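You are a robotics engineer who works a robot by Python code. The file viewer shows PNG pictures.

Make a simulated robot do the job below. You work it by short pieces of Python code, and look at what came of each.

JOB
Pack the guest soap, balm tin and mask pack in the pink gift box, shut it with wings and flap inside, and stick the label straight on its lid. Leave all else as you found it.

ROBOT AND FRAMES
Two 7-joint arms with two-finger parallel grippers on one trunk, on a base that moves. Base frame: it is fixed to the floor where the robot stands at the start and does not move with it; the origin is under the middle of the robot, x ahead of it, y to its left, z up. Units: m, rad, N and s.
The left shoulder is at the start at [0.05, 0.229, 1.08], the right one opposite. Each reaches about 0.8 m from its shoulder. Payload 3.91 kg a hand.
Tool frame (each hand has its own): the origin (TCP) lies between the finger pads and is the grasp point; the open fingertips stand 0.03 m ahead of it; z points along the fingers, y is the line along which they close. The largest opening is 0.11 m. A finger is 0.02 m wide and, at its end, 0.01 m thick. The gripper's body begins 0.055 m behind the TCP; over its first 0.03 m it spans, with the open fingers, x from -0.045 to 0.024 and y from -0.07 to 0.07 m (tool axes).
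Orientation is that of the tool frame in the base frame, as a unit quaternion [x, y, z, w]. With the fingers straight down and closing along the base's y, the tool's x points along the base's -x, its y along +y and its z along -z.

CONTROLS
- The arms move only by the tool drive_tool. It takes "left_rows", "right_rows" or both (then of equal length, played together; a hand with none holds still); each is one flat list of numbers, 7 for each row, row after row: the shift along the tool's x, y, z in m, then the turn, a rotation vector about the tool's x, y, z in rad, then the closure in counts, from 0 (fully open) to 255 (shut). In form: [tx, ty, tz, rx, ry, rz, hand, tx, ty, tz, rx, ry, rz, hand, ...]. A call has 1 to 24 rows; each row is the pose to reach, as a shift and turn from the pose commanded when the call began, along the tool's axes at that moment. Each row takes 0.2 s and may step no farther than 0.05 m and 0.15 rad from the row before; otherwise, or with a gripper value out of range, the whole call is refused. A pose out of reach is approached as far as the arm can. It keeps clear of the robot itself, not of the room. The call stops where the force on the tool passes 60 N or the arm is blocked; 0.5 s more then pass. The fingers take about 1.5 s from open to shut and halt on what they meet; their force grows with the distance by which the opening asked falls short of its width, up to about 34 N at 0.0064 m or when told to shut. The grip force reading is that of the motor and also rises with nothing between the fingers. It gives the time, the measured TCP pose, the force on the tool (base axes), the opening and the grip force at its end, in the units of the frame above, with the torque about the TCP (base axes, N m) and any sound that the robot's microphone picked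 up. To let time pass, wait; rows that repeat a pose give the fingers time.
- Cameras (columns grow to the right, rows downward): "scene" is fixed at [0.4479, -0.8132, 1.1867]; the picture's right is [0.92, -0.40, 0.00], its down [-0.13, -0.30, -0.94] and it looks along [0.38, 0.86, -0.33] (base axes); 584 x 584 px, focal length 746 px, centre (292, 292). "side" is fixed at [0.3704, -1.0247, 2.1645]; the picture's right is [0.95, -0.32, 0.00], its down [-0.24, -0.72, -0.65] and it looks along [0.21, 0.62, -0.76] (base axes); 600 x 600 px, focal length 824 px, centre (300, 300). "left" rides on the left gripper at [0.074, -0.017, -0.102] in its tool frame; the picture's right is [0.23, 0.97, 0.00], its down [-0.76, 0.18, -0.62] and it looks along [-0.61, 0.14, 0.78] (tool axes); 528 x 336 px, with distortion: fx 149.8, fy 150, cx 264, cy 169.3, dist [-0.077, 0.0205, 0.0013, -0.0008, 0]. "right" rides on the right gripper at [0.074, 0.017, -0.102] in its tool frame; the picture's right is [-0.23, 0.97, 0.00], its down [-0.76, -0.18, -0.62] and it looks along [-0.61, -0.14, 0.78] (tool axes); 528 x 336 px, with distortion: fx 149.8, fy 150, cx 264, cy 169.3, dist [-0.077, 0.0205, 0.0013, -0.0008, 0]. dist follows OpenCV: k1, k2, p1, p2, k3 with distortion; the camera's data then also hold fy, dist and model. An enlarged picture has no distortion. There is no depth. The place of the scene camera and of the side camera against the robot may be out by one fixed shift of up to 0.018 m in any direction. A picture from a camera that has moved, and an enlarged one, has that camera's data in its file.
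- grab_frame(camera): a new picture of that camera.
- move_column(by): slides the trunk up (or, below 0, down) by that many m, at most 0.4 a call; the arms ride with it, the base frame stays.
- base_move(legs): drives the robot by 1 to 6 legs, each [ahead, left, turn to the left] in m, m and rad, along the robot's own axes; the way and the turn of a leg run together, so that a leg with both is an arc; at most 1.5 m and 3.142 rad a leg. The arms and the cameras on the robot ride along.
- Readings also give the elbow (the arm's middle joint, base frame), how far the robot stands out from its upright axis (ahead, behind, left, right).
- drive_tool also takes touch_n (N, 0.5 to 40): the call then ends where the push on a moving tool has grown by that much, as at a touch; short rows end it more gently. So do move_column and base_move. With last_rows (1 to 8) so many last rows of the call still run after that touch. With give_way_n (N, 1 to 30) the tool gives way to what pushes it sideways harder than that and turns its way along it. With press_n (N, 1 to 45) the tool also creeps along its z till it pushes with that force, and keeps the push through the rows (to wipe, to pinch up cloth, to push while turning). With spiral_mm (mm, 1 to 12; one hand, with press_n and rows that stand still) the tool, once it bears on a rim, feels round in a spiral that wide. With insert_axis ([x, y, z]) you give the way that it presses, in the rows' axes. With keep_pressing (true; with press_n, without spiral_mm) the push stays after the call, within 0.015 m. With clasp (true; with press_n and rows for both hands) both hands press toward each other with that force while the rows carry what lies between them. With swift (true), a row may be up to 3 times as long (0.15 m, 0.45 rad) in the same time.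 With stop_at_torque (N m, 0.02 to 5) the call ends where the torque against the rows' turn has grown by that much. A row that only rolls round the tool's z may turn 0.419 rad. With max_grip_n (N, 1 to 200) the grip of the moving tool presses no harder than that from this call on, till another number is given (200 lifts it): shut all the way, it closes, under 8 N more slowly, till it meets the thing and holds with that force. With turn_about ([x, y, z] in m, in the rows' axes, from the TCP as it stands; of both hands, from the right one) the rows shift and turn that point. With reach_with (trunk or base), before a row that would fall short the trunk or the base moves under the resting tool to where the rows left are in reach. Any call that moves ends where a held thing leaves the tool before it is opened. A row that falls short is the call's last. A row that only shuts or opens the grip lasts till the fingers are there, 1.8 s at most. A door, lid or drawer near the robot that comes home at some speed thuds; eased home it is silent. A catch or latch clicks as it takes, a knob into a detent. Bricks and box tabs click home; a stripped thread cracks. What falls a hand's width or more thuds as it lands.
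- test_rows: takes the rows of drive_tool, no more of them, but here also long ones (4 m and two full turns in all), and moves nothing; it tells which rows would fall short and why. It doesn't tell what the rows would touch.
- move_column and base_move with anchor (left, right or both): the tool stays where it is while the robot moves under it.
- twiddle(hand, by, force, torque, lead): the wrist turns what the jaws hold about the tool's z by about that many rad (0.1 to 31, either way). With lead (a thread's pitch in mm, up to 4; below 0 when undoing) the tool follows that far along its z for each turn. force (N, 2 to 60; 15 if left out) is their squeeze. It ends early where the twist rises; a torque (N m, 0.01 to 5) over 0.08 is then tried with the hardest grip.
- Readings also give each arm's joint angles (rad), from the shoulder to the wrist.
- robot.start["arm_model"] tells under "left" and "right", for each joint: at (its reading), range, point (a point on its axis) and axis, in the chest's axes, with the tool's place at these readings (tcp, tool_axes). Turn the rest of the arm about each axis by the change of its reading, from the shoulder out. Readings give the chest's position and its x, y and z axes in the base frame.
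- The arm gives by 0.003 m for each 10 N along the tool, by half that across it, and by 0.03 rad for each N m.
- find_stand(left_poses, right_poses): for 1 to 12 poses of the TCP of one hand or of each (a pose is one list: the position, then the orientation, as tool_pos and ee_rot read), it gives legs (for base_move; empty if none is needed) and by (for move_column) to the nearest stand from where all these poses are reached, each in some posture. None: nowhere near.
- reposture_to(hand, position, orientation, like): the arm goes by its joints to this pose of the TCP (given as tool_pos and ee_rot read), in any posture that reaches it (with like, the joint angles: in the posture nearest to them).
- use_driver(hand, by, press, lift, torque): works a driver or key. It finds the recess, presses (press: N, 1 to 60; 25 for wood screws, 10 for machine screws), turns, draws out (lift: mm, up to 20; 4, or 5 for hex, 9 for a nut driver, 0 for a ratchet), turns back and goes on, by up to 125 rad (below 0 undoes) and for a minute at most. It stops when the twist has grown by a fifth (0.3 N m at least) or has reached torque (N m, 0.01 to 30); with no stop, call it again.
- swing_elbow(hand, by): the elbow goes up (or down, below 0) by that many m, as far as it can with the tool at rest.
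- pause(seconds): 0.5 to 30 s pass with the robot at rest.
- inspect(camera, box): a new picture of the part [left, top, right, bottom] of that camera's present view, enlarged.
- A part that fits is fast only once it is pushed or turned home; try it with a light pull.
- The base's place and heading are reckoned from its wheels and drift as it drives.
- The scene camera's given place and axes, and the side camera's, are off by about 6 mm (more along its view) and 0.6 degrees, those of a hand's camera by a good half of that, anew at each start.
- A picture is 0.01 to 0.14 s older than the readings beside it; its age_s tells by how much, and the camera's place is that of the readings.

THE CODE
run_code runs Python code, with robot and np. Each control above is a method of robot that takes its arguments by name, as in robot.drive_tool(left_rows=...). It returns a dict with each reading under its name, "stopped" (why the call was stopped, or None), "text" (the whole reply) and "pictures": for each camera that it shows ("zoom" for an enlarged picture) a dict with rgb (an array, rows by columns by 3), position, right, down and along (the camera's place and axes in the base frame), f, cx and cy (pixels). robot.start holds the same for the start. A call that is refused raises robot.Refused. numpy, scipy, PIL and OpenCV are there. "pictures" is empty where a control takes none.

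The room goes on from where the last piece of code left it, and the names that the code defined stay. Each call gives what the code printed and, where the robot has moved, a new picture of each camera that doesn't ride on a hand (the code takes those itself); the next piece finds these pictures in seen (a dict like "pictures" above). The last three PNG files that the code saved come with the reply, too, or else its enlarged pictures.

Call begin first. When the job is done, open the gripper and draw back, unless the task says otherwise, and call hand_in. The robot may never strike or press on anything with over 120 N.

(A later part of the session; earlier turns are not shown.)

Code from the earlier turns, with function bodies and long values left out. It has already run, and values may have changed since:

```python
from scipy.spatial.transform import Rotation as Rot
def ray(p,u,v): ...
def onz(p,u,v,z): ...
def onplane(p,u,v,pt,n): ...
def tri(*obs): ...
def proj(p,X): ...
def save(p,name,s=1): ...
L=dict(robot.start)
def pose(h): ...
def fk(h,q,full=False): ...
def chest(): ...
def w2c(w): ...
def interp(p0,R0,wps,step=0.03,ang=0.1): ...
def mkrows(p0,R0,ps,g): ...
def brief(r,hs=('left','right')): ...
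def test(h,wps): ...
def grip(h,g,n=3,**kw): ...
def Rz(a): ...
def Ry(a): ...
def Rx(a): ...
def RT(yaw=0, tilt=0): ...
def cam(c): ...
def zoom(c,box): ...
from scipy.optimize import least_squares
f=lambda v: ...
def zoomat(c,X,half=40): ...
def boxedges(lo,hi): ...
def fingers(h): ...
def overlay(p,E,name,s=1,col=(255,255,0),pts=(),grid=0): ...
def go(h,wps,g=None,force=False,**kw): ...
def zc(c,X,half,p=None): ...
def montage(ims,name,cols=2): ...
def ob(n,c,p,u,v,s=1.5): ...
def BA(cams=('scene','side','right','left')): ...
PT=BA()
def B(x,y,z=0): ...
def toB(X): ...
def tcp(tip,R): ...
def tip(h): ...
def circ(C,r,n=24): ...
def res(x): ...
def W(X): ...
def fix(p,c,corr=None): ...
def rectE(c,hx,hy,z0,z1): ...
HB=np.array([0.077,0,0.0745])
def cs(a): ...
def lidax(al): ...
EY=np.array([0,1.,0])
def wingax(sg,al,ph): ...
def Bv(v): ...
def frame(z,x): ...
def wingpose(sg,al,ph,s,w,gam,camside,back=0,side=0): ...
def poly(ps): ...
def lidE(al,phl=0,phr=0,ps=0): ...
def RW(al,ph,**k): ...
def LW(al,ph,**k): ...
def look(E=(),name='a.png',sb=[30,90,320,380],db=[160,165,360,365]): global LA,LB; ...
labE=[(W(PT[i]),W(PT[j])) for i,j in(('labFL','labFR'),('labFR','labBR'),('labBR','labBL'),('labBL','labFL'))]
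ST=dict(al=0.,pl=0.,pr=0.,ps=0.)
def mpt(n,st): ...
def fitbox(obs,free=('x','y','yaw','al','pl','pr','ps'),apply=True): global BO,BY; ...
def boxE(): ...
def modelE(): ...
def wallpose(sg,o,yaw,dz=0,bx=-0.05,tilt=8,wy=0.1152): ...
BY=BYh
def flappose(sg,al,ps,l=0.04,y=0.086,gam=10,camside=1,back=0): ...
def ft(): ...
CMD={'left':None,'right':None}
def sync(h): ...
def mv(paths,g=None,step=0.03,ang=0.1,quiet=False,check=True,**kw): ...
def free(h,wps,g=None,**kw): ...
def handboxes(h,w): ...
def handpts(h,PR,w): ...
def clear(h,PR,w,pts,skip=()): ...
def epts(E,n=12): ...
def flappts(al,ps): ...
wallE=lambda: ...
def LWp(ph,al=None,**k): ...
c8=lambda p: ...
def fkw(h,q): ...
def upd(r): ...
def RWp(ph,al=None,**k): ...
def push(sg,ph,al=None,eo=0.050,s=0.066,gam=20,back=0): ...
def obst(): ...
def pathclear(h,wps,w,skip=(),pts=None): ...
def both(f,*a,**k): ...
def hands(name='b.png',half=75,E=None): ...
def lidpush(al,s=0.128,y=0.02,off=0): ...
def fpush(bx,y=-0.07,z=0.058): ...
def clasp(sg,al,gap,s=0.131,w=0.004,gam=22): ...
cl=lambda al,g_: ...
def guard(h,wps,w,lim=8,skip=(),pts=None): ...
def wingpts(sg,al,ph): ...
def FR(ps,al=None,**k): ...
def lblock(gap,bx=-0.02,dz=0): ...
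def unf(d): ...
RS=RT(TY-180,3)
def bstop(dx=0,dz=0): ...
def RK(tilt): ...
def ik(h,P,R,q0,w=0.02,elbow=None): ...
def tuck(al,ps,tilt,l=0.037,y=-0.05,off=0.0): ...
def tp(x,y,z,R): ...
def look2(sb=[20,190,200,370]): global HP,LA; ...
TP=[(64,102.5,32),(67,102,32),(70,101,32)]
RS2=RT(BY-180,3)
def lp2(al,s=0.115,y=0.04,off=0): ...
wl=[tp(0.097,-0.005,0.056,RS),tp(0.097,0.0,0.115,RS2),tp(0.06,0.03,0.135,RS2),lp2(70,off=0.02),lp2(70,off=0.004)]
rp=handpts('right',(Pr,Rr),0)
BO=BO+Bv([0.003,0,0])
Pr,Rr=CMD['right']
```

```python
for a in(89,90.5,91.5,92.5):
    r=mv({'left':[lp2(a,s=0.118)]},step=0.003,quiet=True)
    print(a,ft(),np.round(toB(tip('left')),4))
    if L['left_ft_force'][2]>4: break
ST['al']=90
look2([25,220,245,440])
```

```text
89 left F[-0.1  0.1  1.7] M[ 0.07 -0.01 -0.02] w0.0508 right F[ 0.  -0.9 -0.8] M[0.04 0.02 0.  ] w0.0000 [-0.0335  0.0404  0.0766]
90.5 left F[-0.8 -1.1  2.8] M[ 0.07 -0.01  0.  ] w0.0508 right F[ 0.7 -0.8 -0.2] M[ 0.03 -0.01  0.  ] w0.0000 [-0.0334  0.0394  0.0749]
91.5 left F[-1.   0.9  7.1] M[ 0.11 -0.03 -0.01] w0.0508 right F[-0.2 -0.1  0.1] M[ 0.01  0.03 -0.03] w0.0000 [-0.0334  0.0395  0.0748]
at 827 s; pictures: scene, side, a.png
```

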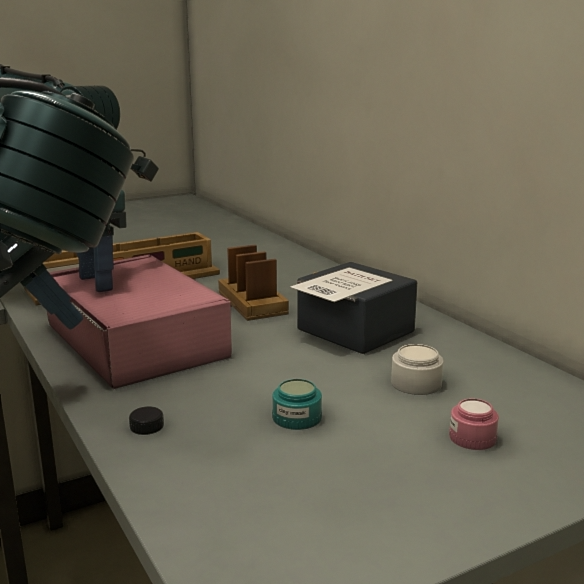

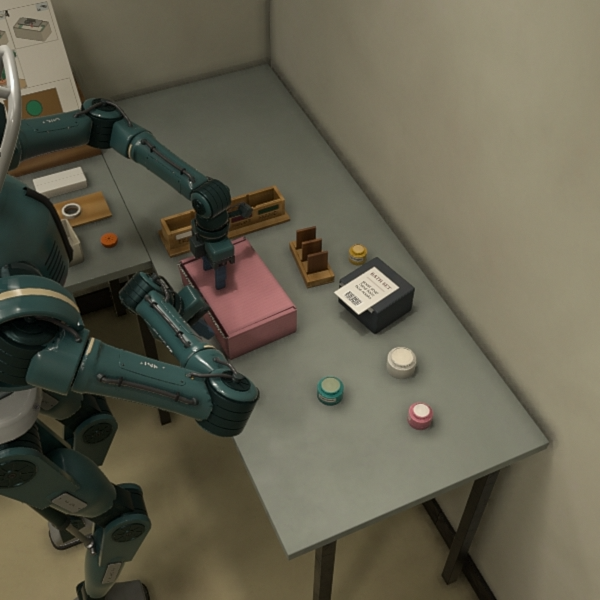

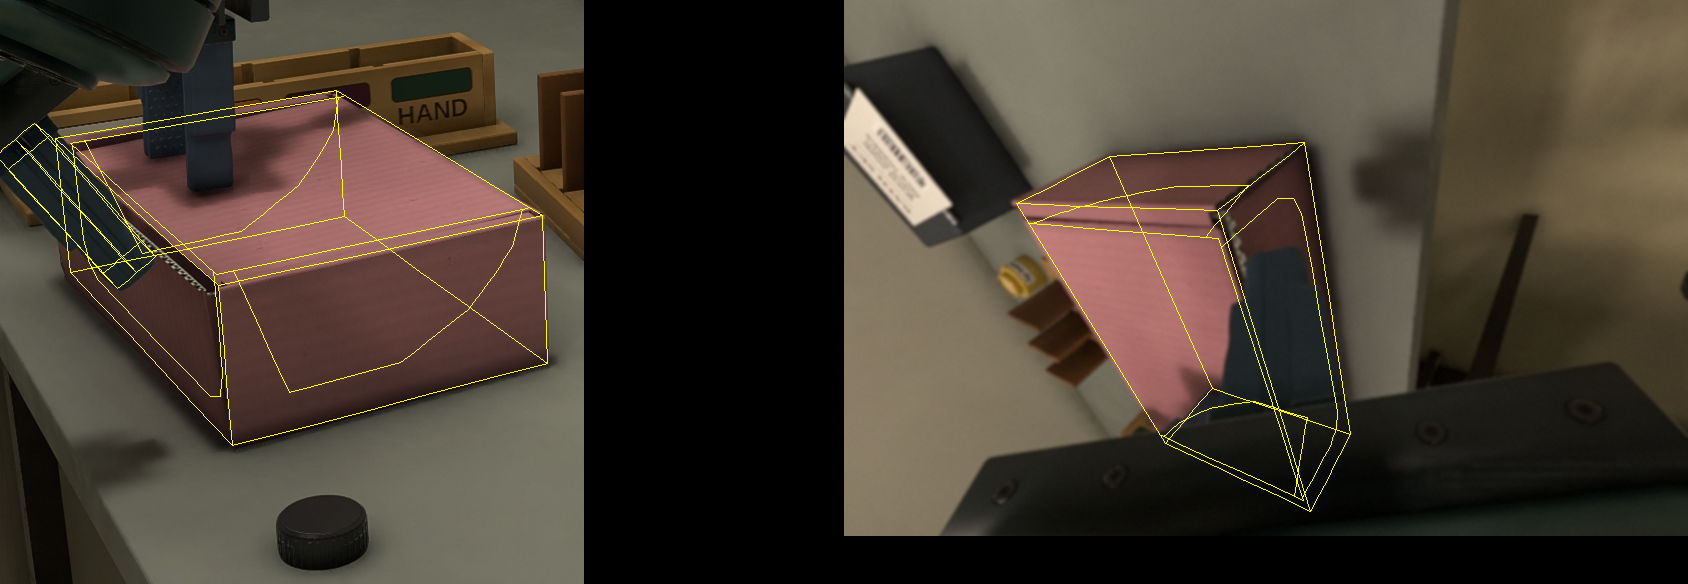

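```python
P,R=CMD['left']
r=mv({'left':[(P+[0,0,0.012],R)]},step=0.003,quiet=True)
r=mv({'left':[(P+[0,0,0.07],R)]},step=0.015,quiet=True)
print(ft(),L['left_elbow'])
a=fix(zoom('scene',[40,240,240,400]),'scene');b=fix(zoom('scene',[70,290,150,370]),'scene')
montage([overlay(a,[],None),overlay(b,[],None)],'a.png')
hands(half=90,E=[])
```

```text
left F[-0.  -0.2 -0.3] M[ 0.02  0.03 -0.02] w0.0508 right F[ 0.2 -0.1  0.2] M[ 0.02  0.03 -0.02] w0.0000 [0.4342, 0.3952, 1.1529]
at 831 s; pictures: scene, side, a.png, b.png
```

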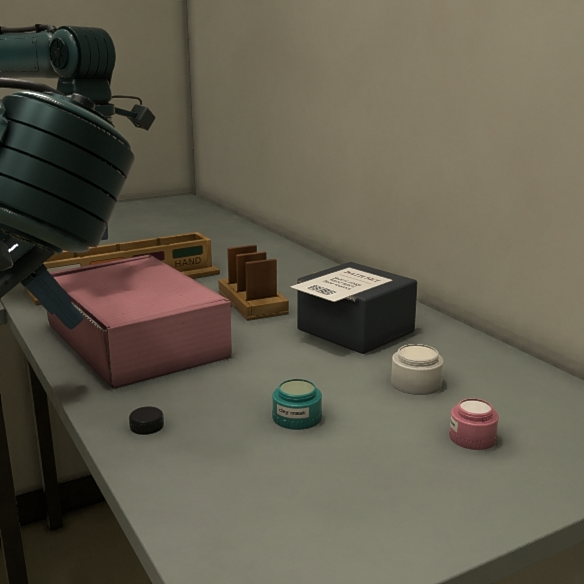

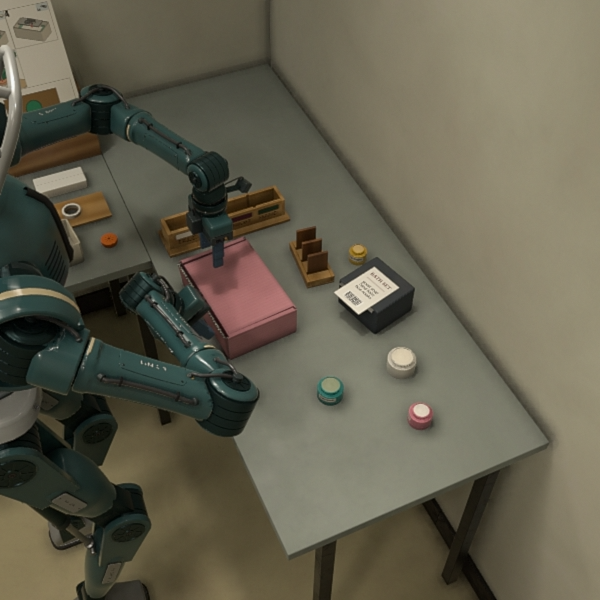

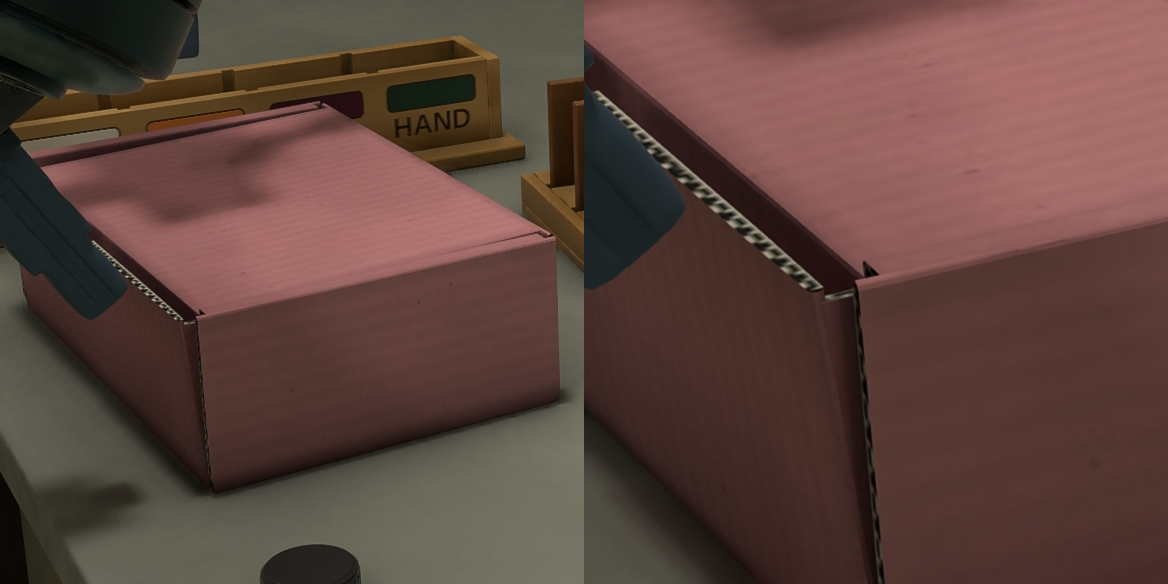

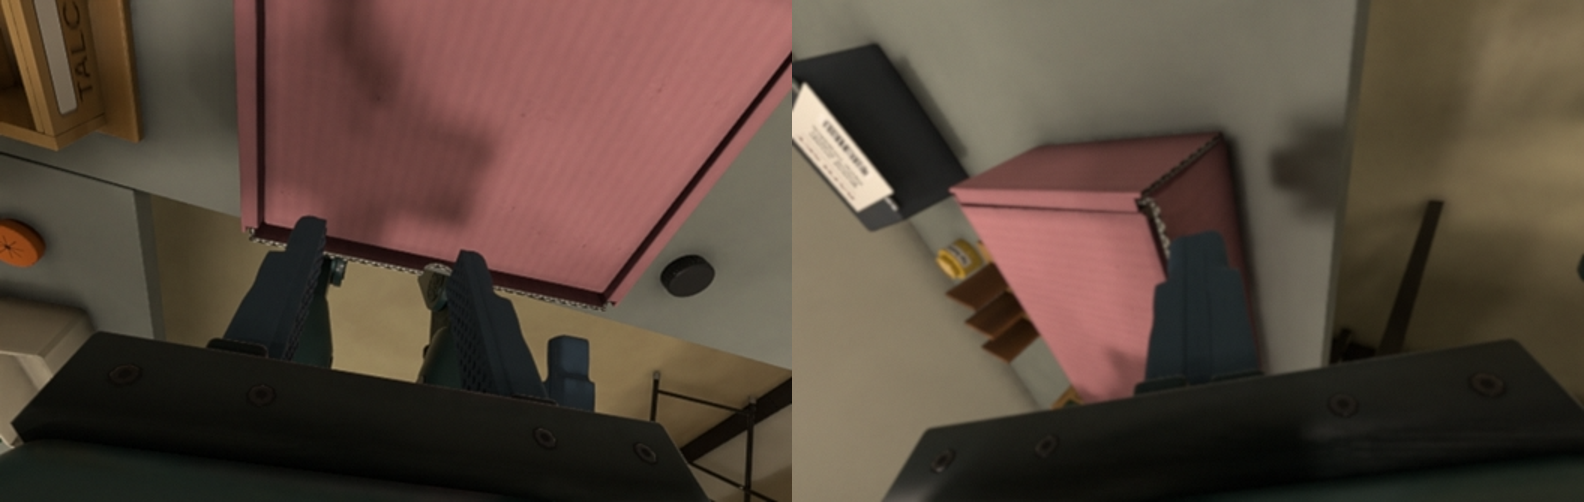

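```python
TO=BO.copy();TY=BY;RS=RT(BY-180,3)
def wpush(bx,y=-0.035,z=0.064,tilt=32):
    R=RK(tilt);return B(bx,y,z)-R.apply([0,-0.0102,0.03]),R
wl=[bstop(dx=0.008,dz=0.06),bstop(dx=0.008),bstop(dx=0.003)]
r=free('left',wl[:1],g=w2c(0.09),step=0.02,quiet=True)
r=mv({'left':wl[1:]},step=0.012)
r=mv({'right':[wpush(-0.097,y=-0.09,z=0.08),wpush(-0.095),wpush(-0.087)]},step=0.012)
print(ft(),toB(tip('left')),toB(tip('right')),L['left_elbow'],L['right_elbow'])
def look3():
    a=fix(zoom('scene',[40,230,250,400]),'scene');b=fix(zoom('scene',[70,290,150,370]),'scene')
    p=cam('right');q=fix(zc('right',B(-0.07,-0.1,0.07),45,p),'right')
    montage([overlay(a,[],None),overlay(b,[],None),overlay(q,[],None)],'a.png')
look3()
```

```text
> left joints allow a turn about the tool's z of: [0.524, -5.411]
left p [0.7131 0.118  0.879 ] q [ 0.996  0.09  -0.025  0.   ] F [ 0.   0.  -0.1] w 0.0898 gf 0.1 
    J [ 1.232  0.103 -1.478  0.819  1.318 -1.422 -2.347] el [0.4722 0.2757 1.131 ]
left dev mm [-0.3 -0.6 -2. ] deg 0.31
  > right joints allow a turn about the tool's z of: [3.142, -4.014]
right p [0.5194 0.0473 0.882 ] q [ 0.739 -0.614  0.177 -0.212] F [0.5 0.4 0.2] w 0.0 gf 17.0 
    J [ 1.045  0.267 -1.761  1.981  0.421 -1.581  0.159] el [ 0.4964 -0.2583  1.0771]
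right dev mm [ 1.  -0.1 -1. ] deg 0.17
left F[ 0.2  0.1 -0.2] M[-0.01  0.   -0.01] w0.0898 right F[ 0.9  1.1 -0.5] M[-0.04  0.02  0.03] w0.0000 [ 0.0913 -0.0006  0.05  ] [-0.0946 -0.0351  0.0577] [0.4736, 0.2745, 1.1315] [0.4964, -0.2583, 1.0771]
at 837 s; pictures: scene, side, a.png
```

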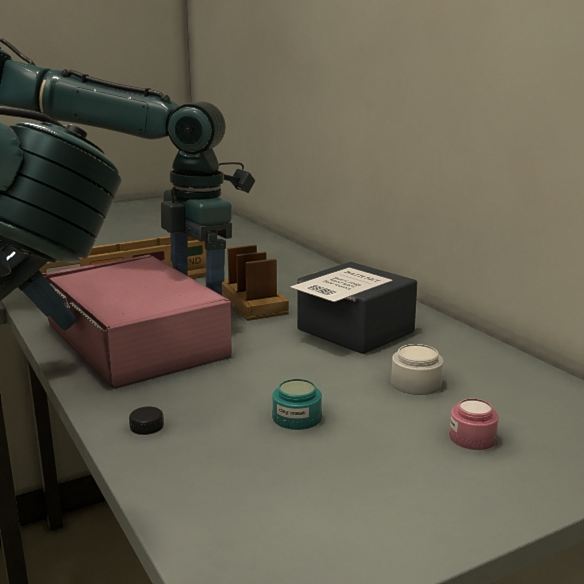

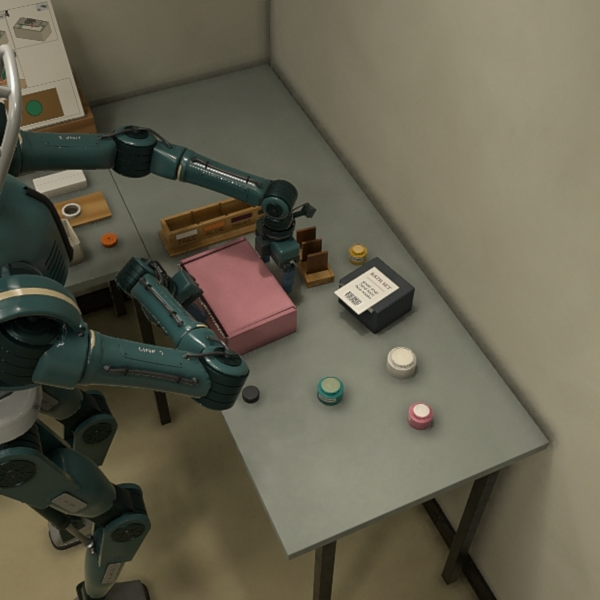

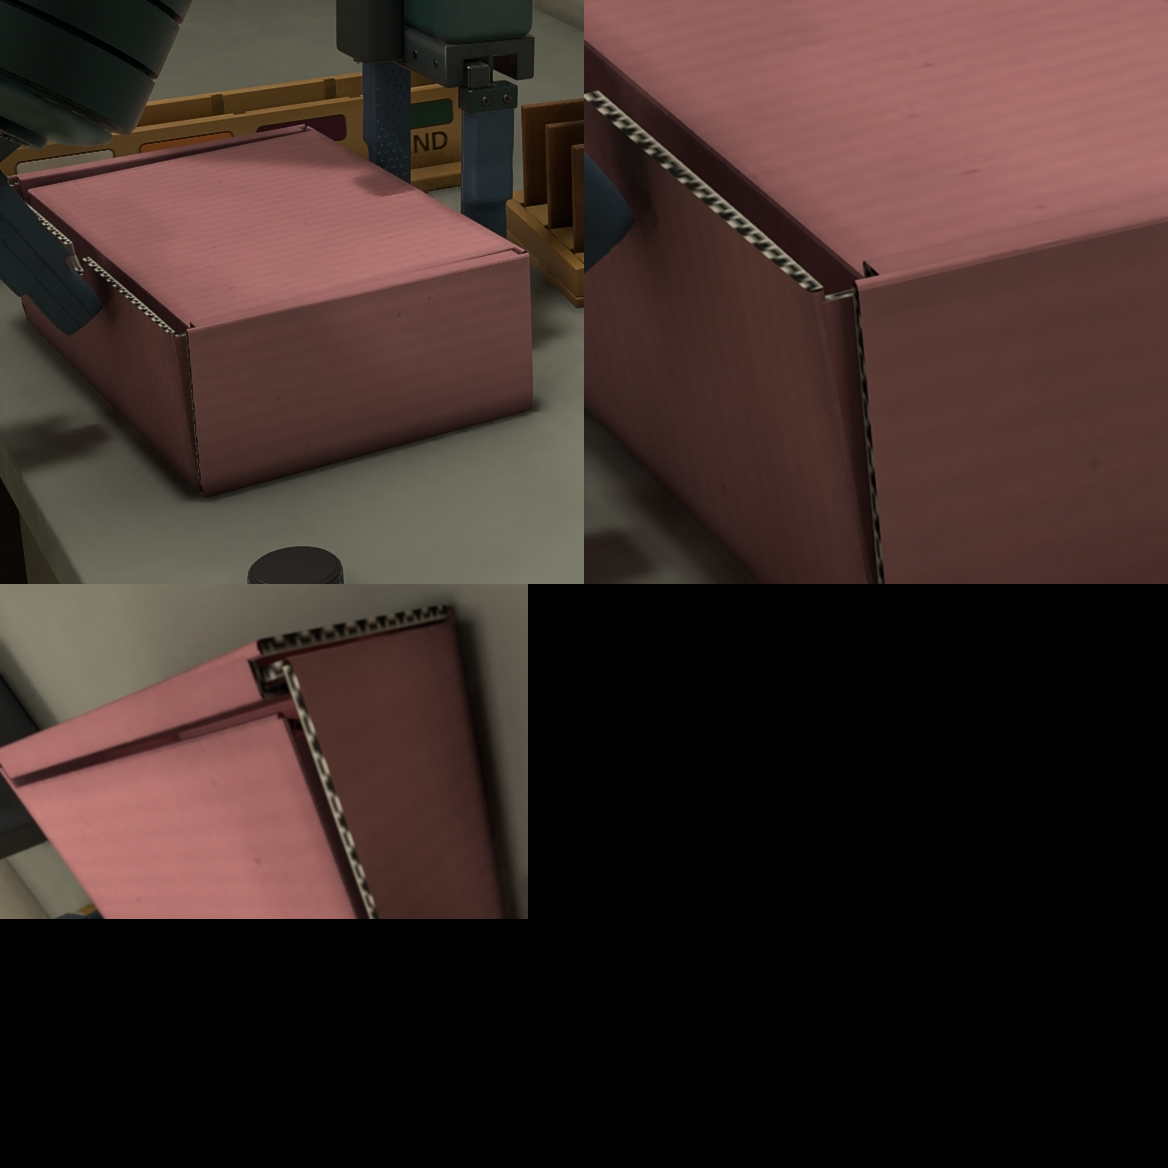

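```python
def Fb(h): return Rz(BY).inv().apply(L[h+'_mean force'])
for bx in np.arange(-0.082,-0.064,0.002):
    r=mv({'right':[wpush(bx)]},step=0.002,quiet=True)
    s=ft();print(round(bx,3),s,np.round(toB(tip('right'))[0],4),np.round(toB(tip('left'))[0],4))
    if Fb('right')[0]<-7: break
look3()
```

```text
-0.082 left F[-0.6 -0.1  0.1] M[-0.03 -0.02  0.02] w0.0898 right F[ 0.9  0.8 -0.3] M[ 0.03 -0.02 -0.01] w0.0000 -0.0904 0.0914
-0.08 left F[0.9 0.8 0.1] M[-0.02 -0.03  0.05] w0.0898 right F[-2.1  1.   0. ] M[0.04 0.03 0.03] w0.0000 -0.0886 0.0916
-0.078 left F[ 2.9 -0.  -0.6] M[ 0.04 -0.07  0.17] w0.0898 right F[-3.9 -1.   0.2] M[0.01 0.07 0.02] w0.0000 -0.0877 0.0931
-0.076 left F[ 3.2 -0.6 -1. ] M[-0.02 -0.11  0.19] w0.0898 right F[-4.9 -0.1  0.4] M[0.05 0.09 0.01] w0.0000 -0.0866 0.0935
-0.074 left F[ 4.1  0.2 -0.5] M[-0.   -0.12  0.17] w0.0898 right F[-5.5  0.7  1.6] M[-0.02  0.08 -0.01] w0.0000 -0.0844 0.0936
-0.072 left F[ 4.5 -0.4 -0.4] M[ 0.02 -0.12  0.23] w0.0898 right F[-5.4  0.6  0.2] M[0.01 0.14 0.03] w0.0000 -0.0823 0.0924
-0.07 left F[ 4.1  0.9 -0.9] M[ 0.03 -0.17  0.25] w0.0898 right F[-5.5 -0.3  0.4] M[-0.01  0.08  0.03] w0.0000 -0.0809 0.0926
-0.068 left F[ 5.5 -0.2 -0.2] M[-0.04 -0.22  0.23] w0.0898 right F[-7.3 -0.7  1.4] M[-0.02  0.08  0.  ] w0.0000 -0.0791 0.0928
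-0.066 left F[ 7.2 -0.1  0.4] M[-0.03 -0.21  0.27] w0.0898 right F[-6.9 -0.4  0.3] M[0.02 0.14 0.  ] w0.0000 -0.0785 0.0937
at 851 s; pictures: scene, side, a.png
```

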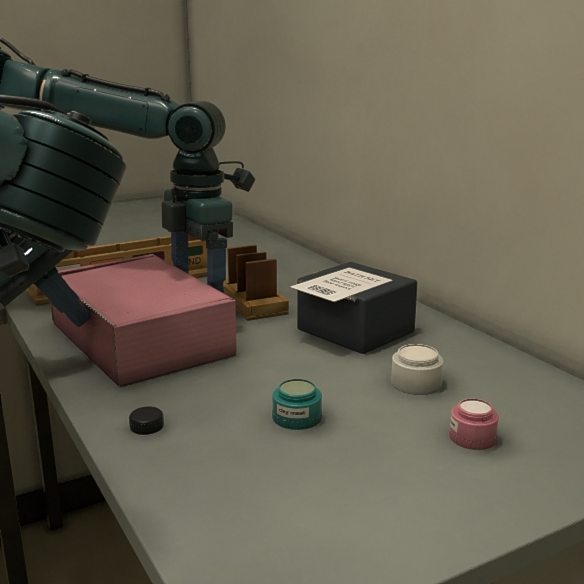

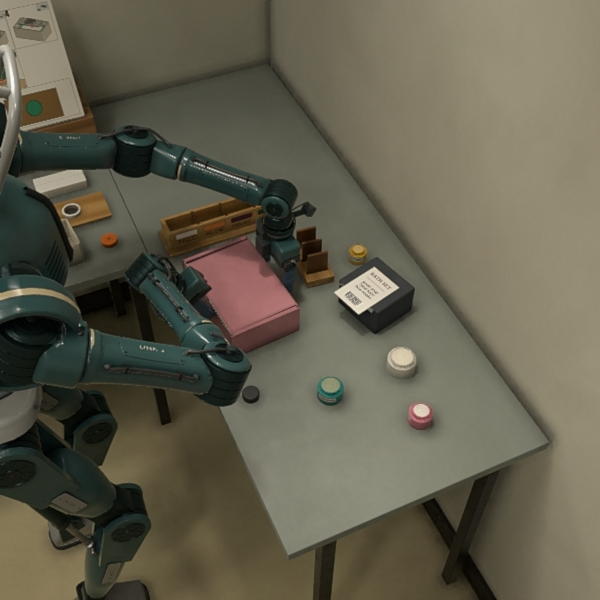

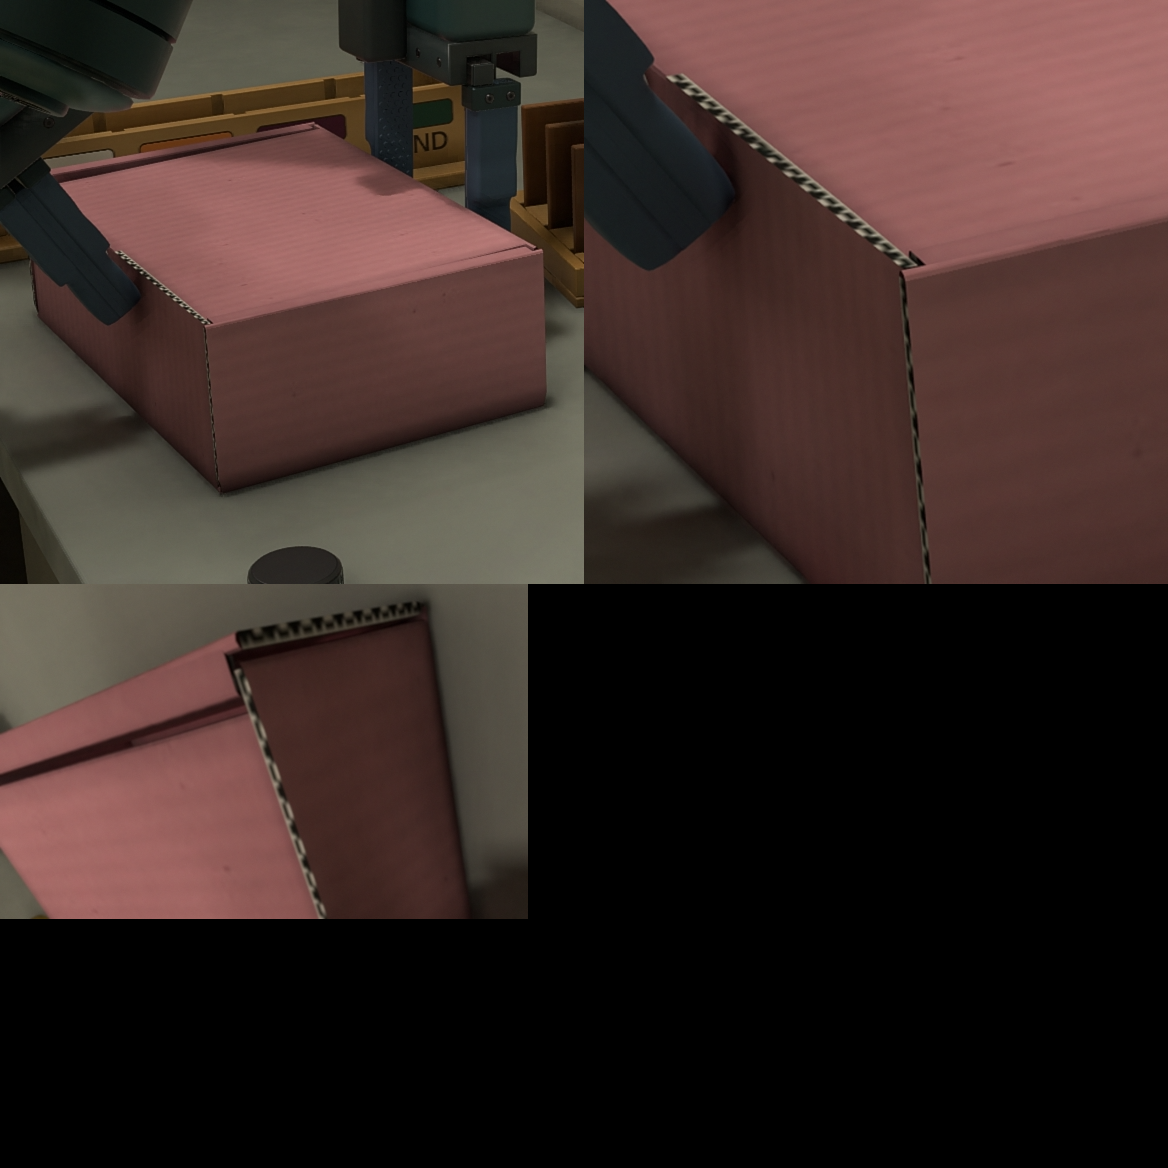

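```python
r=mv({'right':[wpush(-0.085)]},step=0.003,quiet=True)
print(ft())
look3()
```

```text
left F[-0.2 -0.2 -0.8] M[ 0.01 -0.03 -0.02] w0.0898 right F[ 0.3  0.7 -0.2] M[-0.02  0.01  0.02] w0.0000
at 854 s; pictures: scene, side, a.png
```

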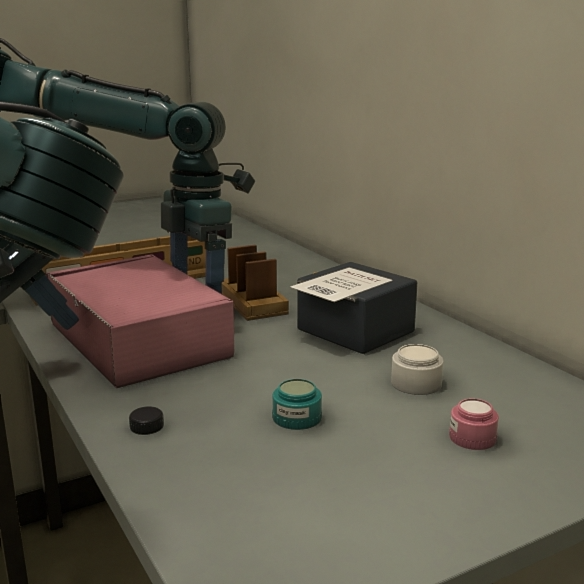

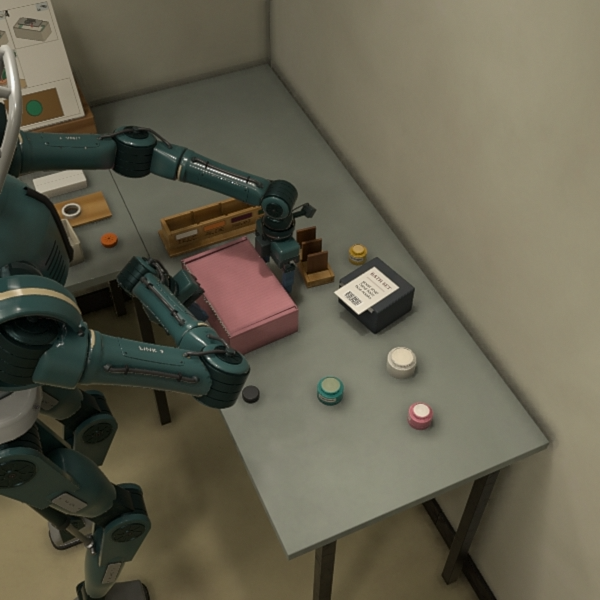

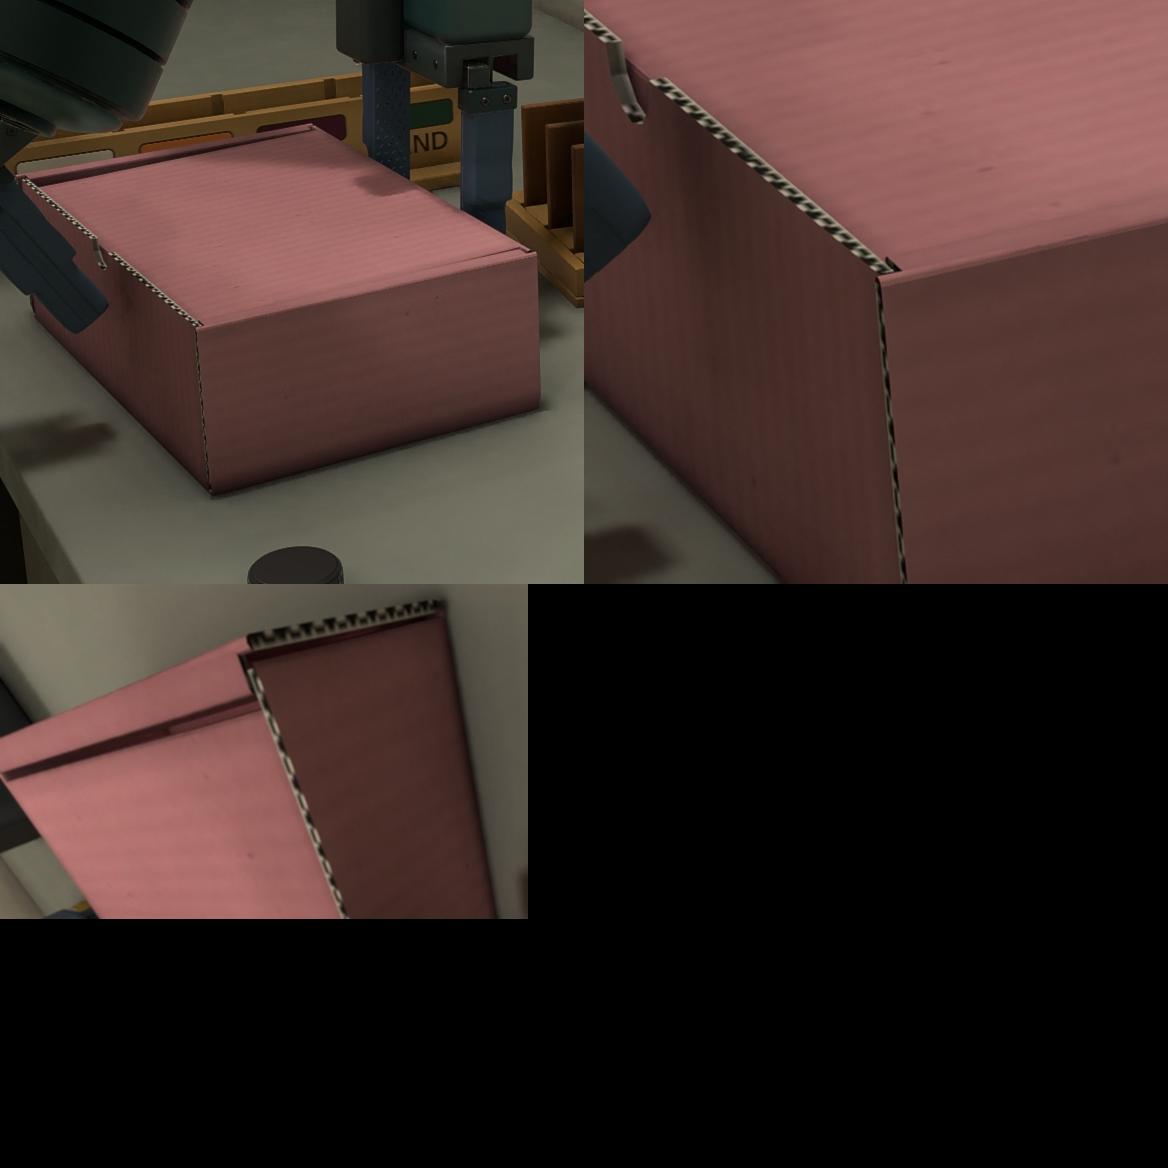

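```python
r=mv({'left':[bstop(dx=0.008,dz=0.003),bstop(dx=0.008,dz=0.08),tp(0.05,0.10,0.17,RS)]},step=0.02,quiet=True)
r=mv({'right':[wpush(-0.10,y=-0.06,z=0.075),wpush(-0.10,y=-0.16,z=0.13)]},step=0.02,quiet=True)
print(L['left_elbow'],L['right_elbow'],L['chest position'])
print({k:np.round(W(v),4) for k,v in PT.items() if k.startswith('lab')})
a=fix(zoom('scene',[280,240,430,390]),'scene');b=fix(zoom('side',[320,240,430,350]),'side')
montage([overlay(a,labE,None),overlay(b,labE,None)],'a.png')
a2=fix(zoom('scene',[280,245,370,335]),'scene');b2=fix(zoom('side',[325,255,405,335]),'side')
montage([overlay(a2,[],None),overlay(b2,[],None)],'b.png')
```

```text
[0.4345, 0.4035, 1.1782] [0.4789, -0.3921, 1.1396] [0.157, -0.0042, 1.2322]
{'labBL': array([0.9149, 0.0611, 0.8737]), 'labBR': array([ 0.9427, -0.009 ,  0.8739]), 'labFL': array([0.8088, 0.0191, 0.8737]), 'labFR': array([ 0.8372, -0.0522,  0.8742])}
at 859 s; pictures: scene, side, a.png, b.png
```

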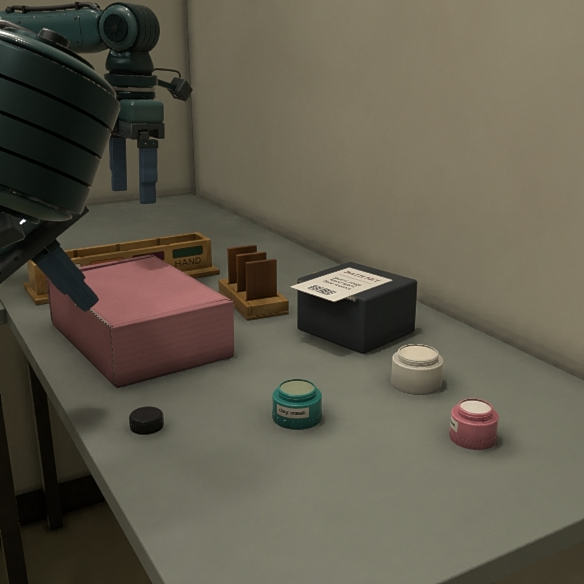

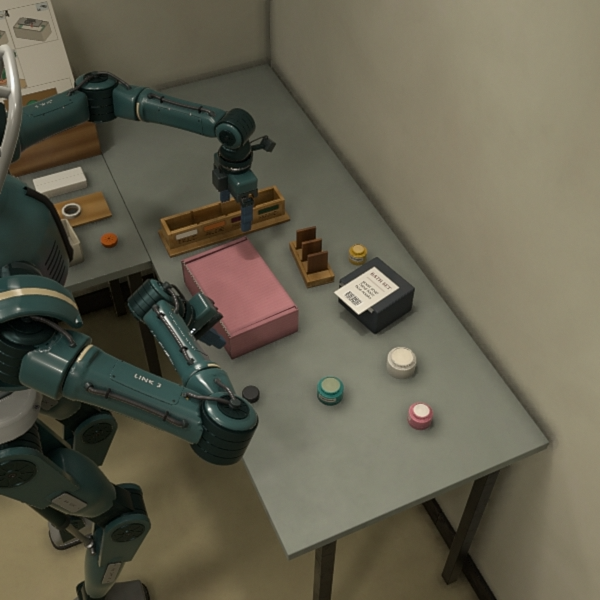

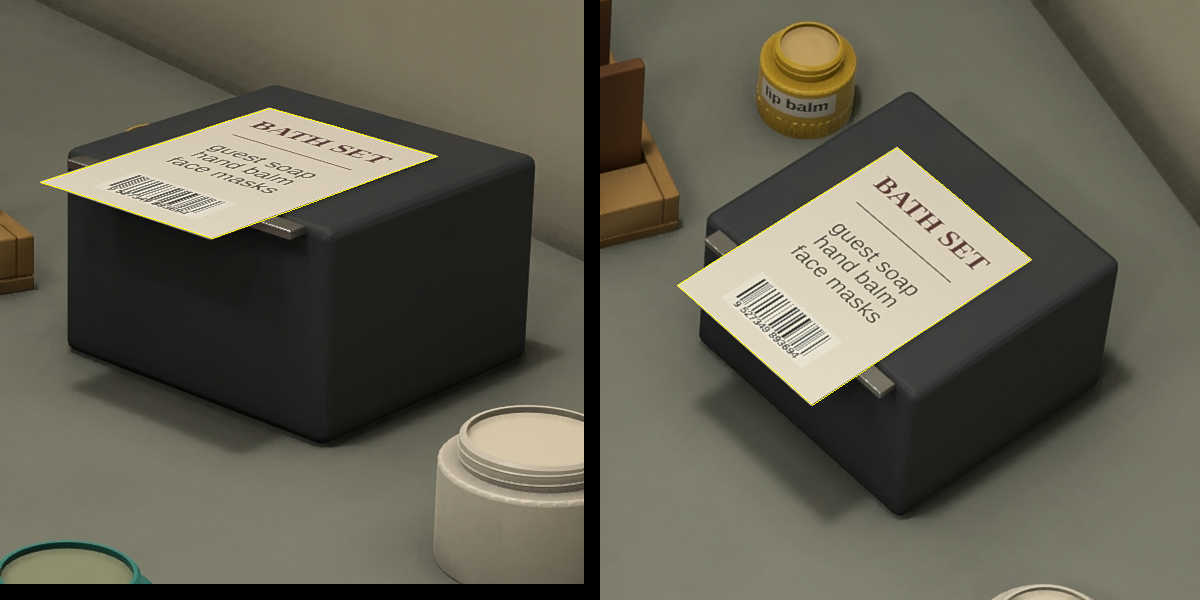

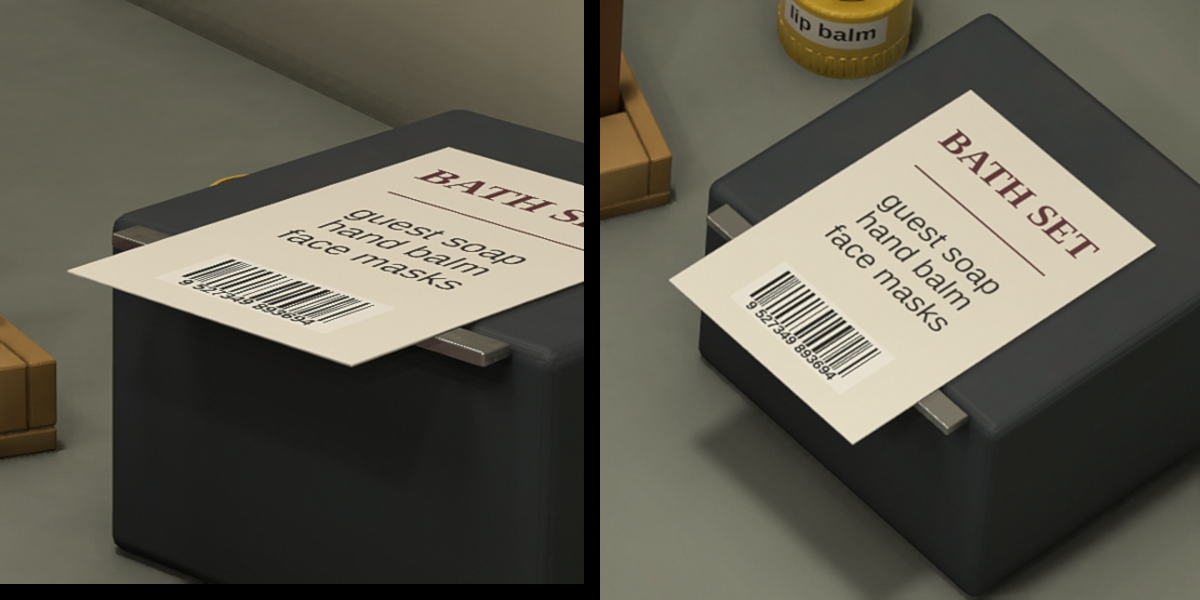

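```python
def triP(*obs):
    def res(X): return np.concatenate([proj(p,X)[0]-uv for p,uv in obs])
    s=least_squares(res,[0.85,0,0.87]);return s.x,np.round(abs(s.fun).max(),1)
LC={k:W(PT['lab'+k]) for k in('FL','FR','BR','BL')}
ux=(LC['BL']+LC['BR']-LC['FL']-LC['FR']);HL=np.degrees(np.arctan2(ux[1],ux[0]));LO=(LC['FL']+LC['FR'])/2
toL=lambda X:Rz(HL).inv().apply(np.array(X)-LO)
LP=lambda x,y,z:LO+Rz(HL).apply([x,y,z])
print(HL,LO,{k:np.round(toL(v),4) for k,v in LC.items()})
for n,o in dict(FR=((a2,(354,365)),(b2,(253,444))),FL=((a2,(68,271)),(b2,(70,280))),barR=((a2,(486,352)),(b2,(348,430))),barL=((a2,(112,235)),(b2,(107,216))),dispRb=((a,(325,445)),(b,(300,516)))).items():
    X,e=triP(*o);print(n,np.round(toL(X),4),e)
def RH(hd,pitch,dl=0,side=1): return Rz(hd)*Ry(pitch)*Rz(dl)*RT(0,90)*Rot.from_rotvec([0,0,side*np.pi/2])
print(RH(0,6).apply(np.eye(3)))
for side in(1,-1):
    Rg=RH(HL,6,8,side);G=(tcp(LP(0.016,-0.004,0),Rg),Rg)
    Rp=RH(BY,8,8,side);Pl_=(tcp(B(-0.04,0,0.087),Rp),Rp)
    for q0 in(L['right_joint angles'],[0.6,0.3,-0.8,1.5,-0.5,-1,-2.0],[0.6,0.3,-0.8,1.5,2.2,1,0.5],[0.6,0.3,-0.8,1.5,-2.2,1,-0.5]):
        q,e,a_,el=ik('right',*G,np.array(q0),elbow=1.05);q2,e2,a2_,el2=ik('right',*Pl_,q,elbow=1.05)
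        print(side,np.round(q,2),round(e,3),np.round(el,2),'|',np.round(q2,2),round(e2,3),np.round(el2,2))
```

```text
21.928129087574952 [ 0.823  -0.0166  0.874 ] {'FL': array([ 0.0001,  0.0384, -0.0002]), 'FR': array([-0.0001, -0.0384,  0.0002]), 'BR': array([ 0.1139, -0.0377, -0.0001]), 'BL': array([ 0.1142,  0.0377, -0.0003])}
FR [-0.0003 -0.0382  0.0003] 1.1
FL [ 0.0001  0.0382 -0.0002] 0.7
barR [ 0.0231 -0.0507  0.0001] 0.6
barL [ 0.0246  0.0503 -0.0015] 0.6
dispRb [ 0.0341 -0.0583 -0.0749] 0.3
[[-0.      1.     -0.    ]
 [ 0.1045  0.      0.9945]
 [ 0.9945  0.     -0.1045]]
1 [ 0.68  0.37 -1.11  1.06  1.58  0.31  0.87] 0.0 [ 0.43 -0.3   1.01] | [ 0.74  0.23 -1.84  1.72  2.36  1.48  0.25] 0.0 [ 0.44 -0.26  1.  ]
1 [ 0.87  0.42 -1.5   1.06 -1.31 -0.5  -2.21] 0.0 [ 0.47 -0.31  1.05] | [ 0.83  0.2  -1.95  1.72 -0.7  -1.55 -2.82] 0.0 [ 0.46 -0.24  1.02]
1 [ 0.82  0.41 -1.4   1.06  1.78  0.45  0.91] 0.0 [ 0.46 -0.31  1.04] | [ 0.81  0.21 -1.93  1.72  2.42  1.53  0.3 ] 0.0 [ 0.45 -0.25  1.02]
1 [ 0.48  0.2  -0.6   1.06 -2.84 -0.08 -1.43] 0.0 [ 0.39 -0.26  0.97] | [-0.44 -0.38 -0.44  1.7  -2.2  -0.13 -2.98] 0.002 [ 0.11 -0.12  0.97]
-1 [ 1.06  0.4  -1.88  1.06 -1.1  -0.66  1.05] 0.0 [ 0.49 -0.3   1.08] | [ 0.91  0.16 -2.05  1.72 -0.63 -1.6   0.39] 0.0 [ 0.47 -0.23  1.04]
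-1 [ 0.48  0.2  -0.59  1.06  0.22  0.07 -1.36] 0.0 [ 0.39 -0.26  0.97] | [-0.44 -0.38 -0.44  1.7   0.94  0.13 -2.98] 0.002 [ 0.11 -0.12  0.97]
-1 [ 0.46  0.17 -0.53  1.06  2.84 -0.08  2.24] 0.0 [ 0.39 -0.25  0.96] | [-0.39 -0.3  -0.51  1.72  1.46  0.23  2.85] 0.0 [ 0.13 -0.14  0.95]
-1 [ 0.45 -0.38  0.49  1.06 -1.99  0.62 -0.21] 0.0 [ 0.36 -0.11  0.98] | [-0.44 -0.38 -0.45  1.72 -1.88 -0.14 -0.17] 0.0 [ 0.11 -0.11  0.97]
at 859 s; pictures: none, as the robot has not moved
```

```python
Rg=RH(HL,6,8,1)
def rl(yaw,tilt,th): return RT(yaw,tilt)*Rot.from_rotvec([0,0,np.radians(th)])
wr=[(tcp([0.64,-0.10,1.0],rl(18,50,-90)),rl(18,50,-90)),
    (tcp([0.73,-0.07,1.0],rl(25,70,-130)),rl(25,70,-130)),
    (tcp([0.76,-0.05,0.99],rl(28,78,-200)),rl(28,78,-200)),
    (tcp(LP(-0.03,-0.004,0.09),Rg),Rg)]
print(test('right',wr))
PRE=(tcp(LP(-0.022,-0.004,0.004),Rg),Rg);G=(tcp(LP(0.016,-0.004,0),Rg),Rg)
Rp=RH(BY,8,8,1);PLc=(tcp(B(-0.04,0,0.089),Rp),Rp)
print(test('right',wr+[PRE,G,(G[0]+[0,0,0.05],Rg),(PLc[0]+[0,0,0.04],Rp),PLc,(PLc[0]+Bv([-0.04,0,0]),Rp)]))
ST.update(al=90,ps=90,pl=90,pr=90)
def sheet(o,ex,ey,n=25): return [o+ex*i/n+ey*j/n for i in range(n+1) for j in range(n+1)]
def obst2():
    pts=list(obst())+sheet(B(-0.0765,-0.1185,0.0745),Bv([0.155,0,0]),Bv([0,0.237,0]),40)
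    return np.array(pts)
ob2=obst2()
print(pathclear('right',wr+[PRE],0.03,pts=ob2))
nolab=np.array([p for p in ob2 if toL(p)[0]<-0.005 or abs(toL(p)[1])>0.05])
print(clear('right',G,0.03,nolab),clear('right',PRE,0.03,nolab),handpts('right',G,0.03)[:,2].min())
```

```text
every row is in reach
right hand would fall short: row 8, 10 (row 8: the arm would meet the robot's body; short by 0.211 m and 0.209 rad; the last pose is in reach with the trunk moved by -0.2 m; with reach_with the robot looks for a place from which the rows are in reach)
(('cam', 18), 56, 57)
('wrist', 12) ('cam', 18) 0.8217419000684203
at 859 s; pictures: scene, side
```

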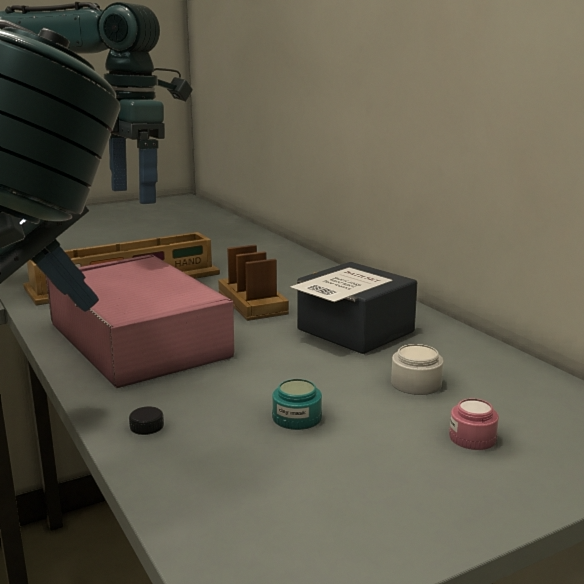

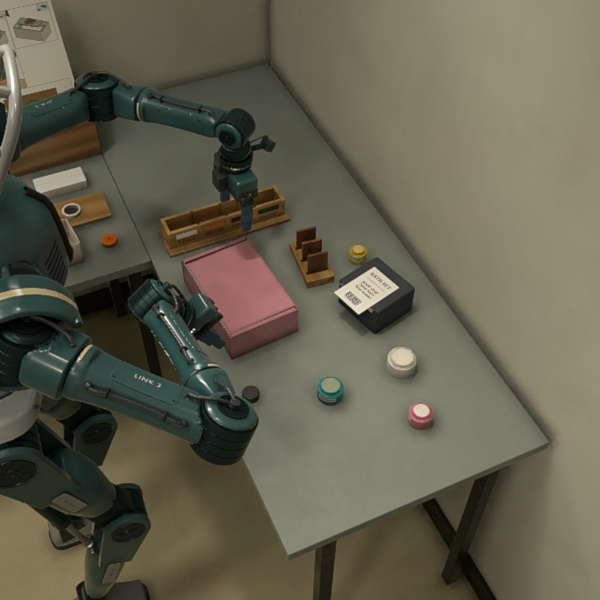

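```python
r=free('right',wr,g=w2c(0.03),step=0.025,ang=0.12)
print(L['left_elbow'],L['chest position'])
def placeP(dz=0,dx=0,Rp=None):
    Rp=Rp or RH(BY,8,8,1);return tcp(B(-0.04+dx,0,0.089+dz),Rp),Rp
seqP=lambda:[PRE,G,(G[0]+[0,0,0.05],Rg),placeP(0.04,0.06),placeP(0.03),placeP(),placeP(0,-0.04)]
print(test('right',seqP()))
```

```text
> right joints allow a turn about the tool's z of: [6.283, -0.873]
right p [ 0.7713 -0.0465  0.9655] q [0.376 0.641 0.581 0.332] F [-0.2  0.5 -0.6] w 0.0298 gf 0.1 
    J [ 1.388  0.585 -2.145  1.58  -0.747 -0.845 -2.302] el [ 0.5085 -0.3522  1.1761]
right dev mm [ 0.5 -0.2 -1.6] deg 0.22
[0.4317, 0.4038, 1.1801] [0.1575, -0.0012, 1.2349]
every row is in reach
at 866 s; pictures: scene, side
```

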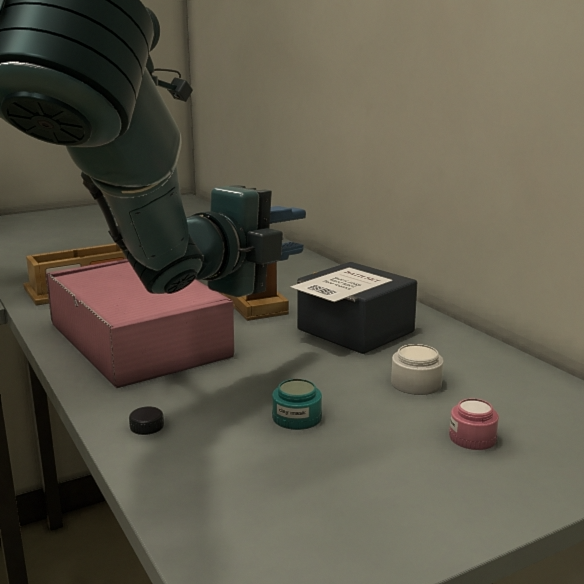

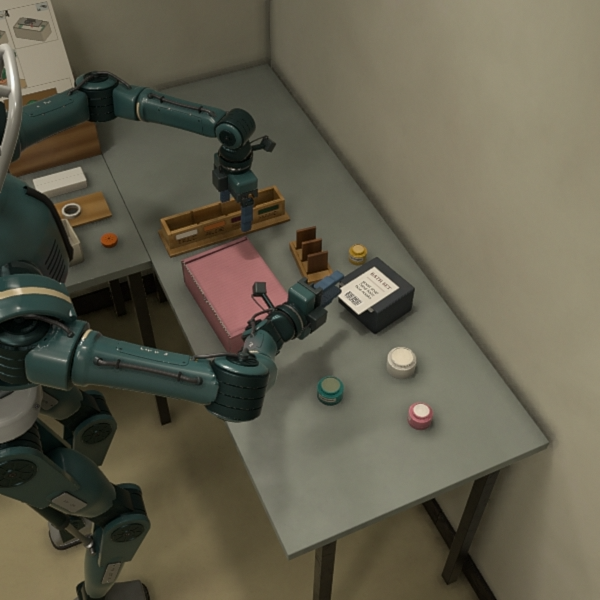

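```python
r=mv({'right':[(tcp(LP(-0.022,-0.004,0.035),Rg),Rg)]},step=0.015)
def handE(h):
    P,R=pose(h);E=[]
    for n,lo,hi in handboxes(h,L[h+'_grip_width']): E+=[(P+R.apply(a),P+R.apply(b)) for a,b in boxedges(lo,hi)]
    return E
a=fix(zoom('scene',[130,190,370,430]),'scene');b=fix(zoom('side',[210,240,400,430]),'side')
p=cam('right');q=fix(zc('right',LP(0.03,0,0),70,p),'right')
montage([overlay(a,handE('right'),None),overlay(b,handE('right'),None)],'a.png')
montage([overlay(q,labE,None,2)],'b.png')
```

```text
> right joints allow a turn about the tool's z of: [6.283, -1.047]
right p [ 0.7779 -0.0417  0.9112] q [0.377 0.641 0.582 0.331] F [-0.4 -0.5  0.1] w 0.0298 gf 0.0 
    J [ 1.253  0.499 -2.135  1.384 -0.873 -0.848 -2.18 ] el [ 0.5068 -0.3302  1.1359]
right dev mm [-0.   1.7 -0.9] deg 0.09
at 867 s; pictures: scene, side, a.png
```

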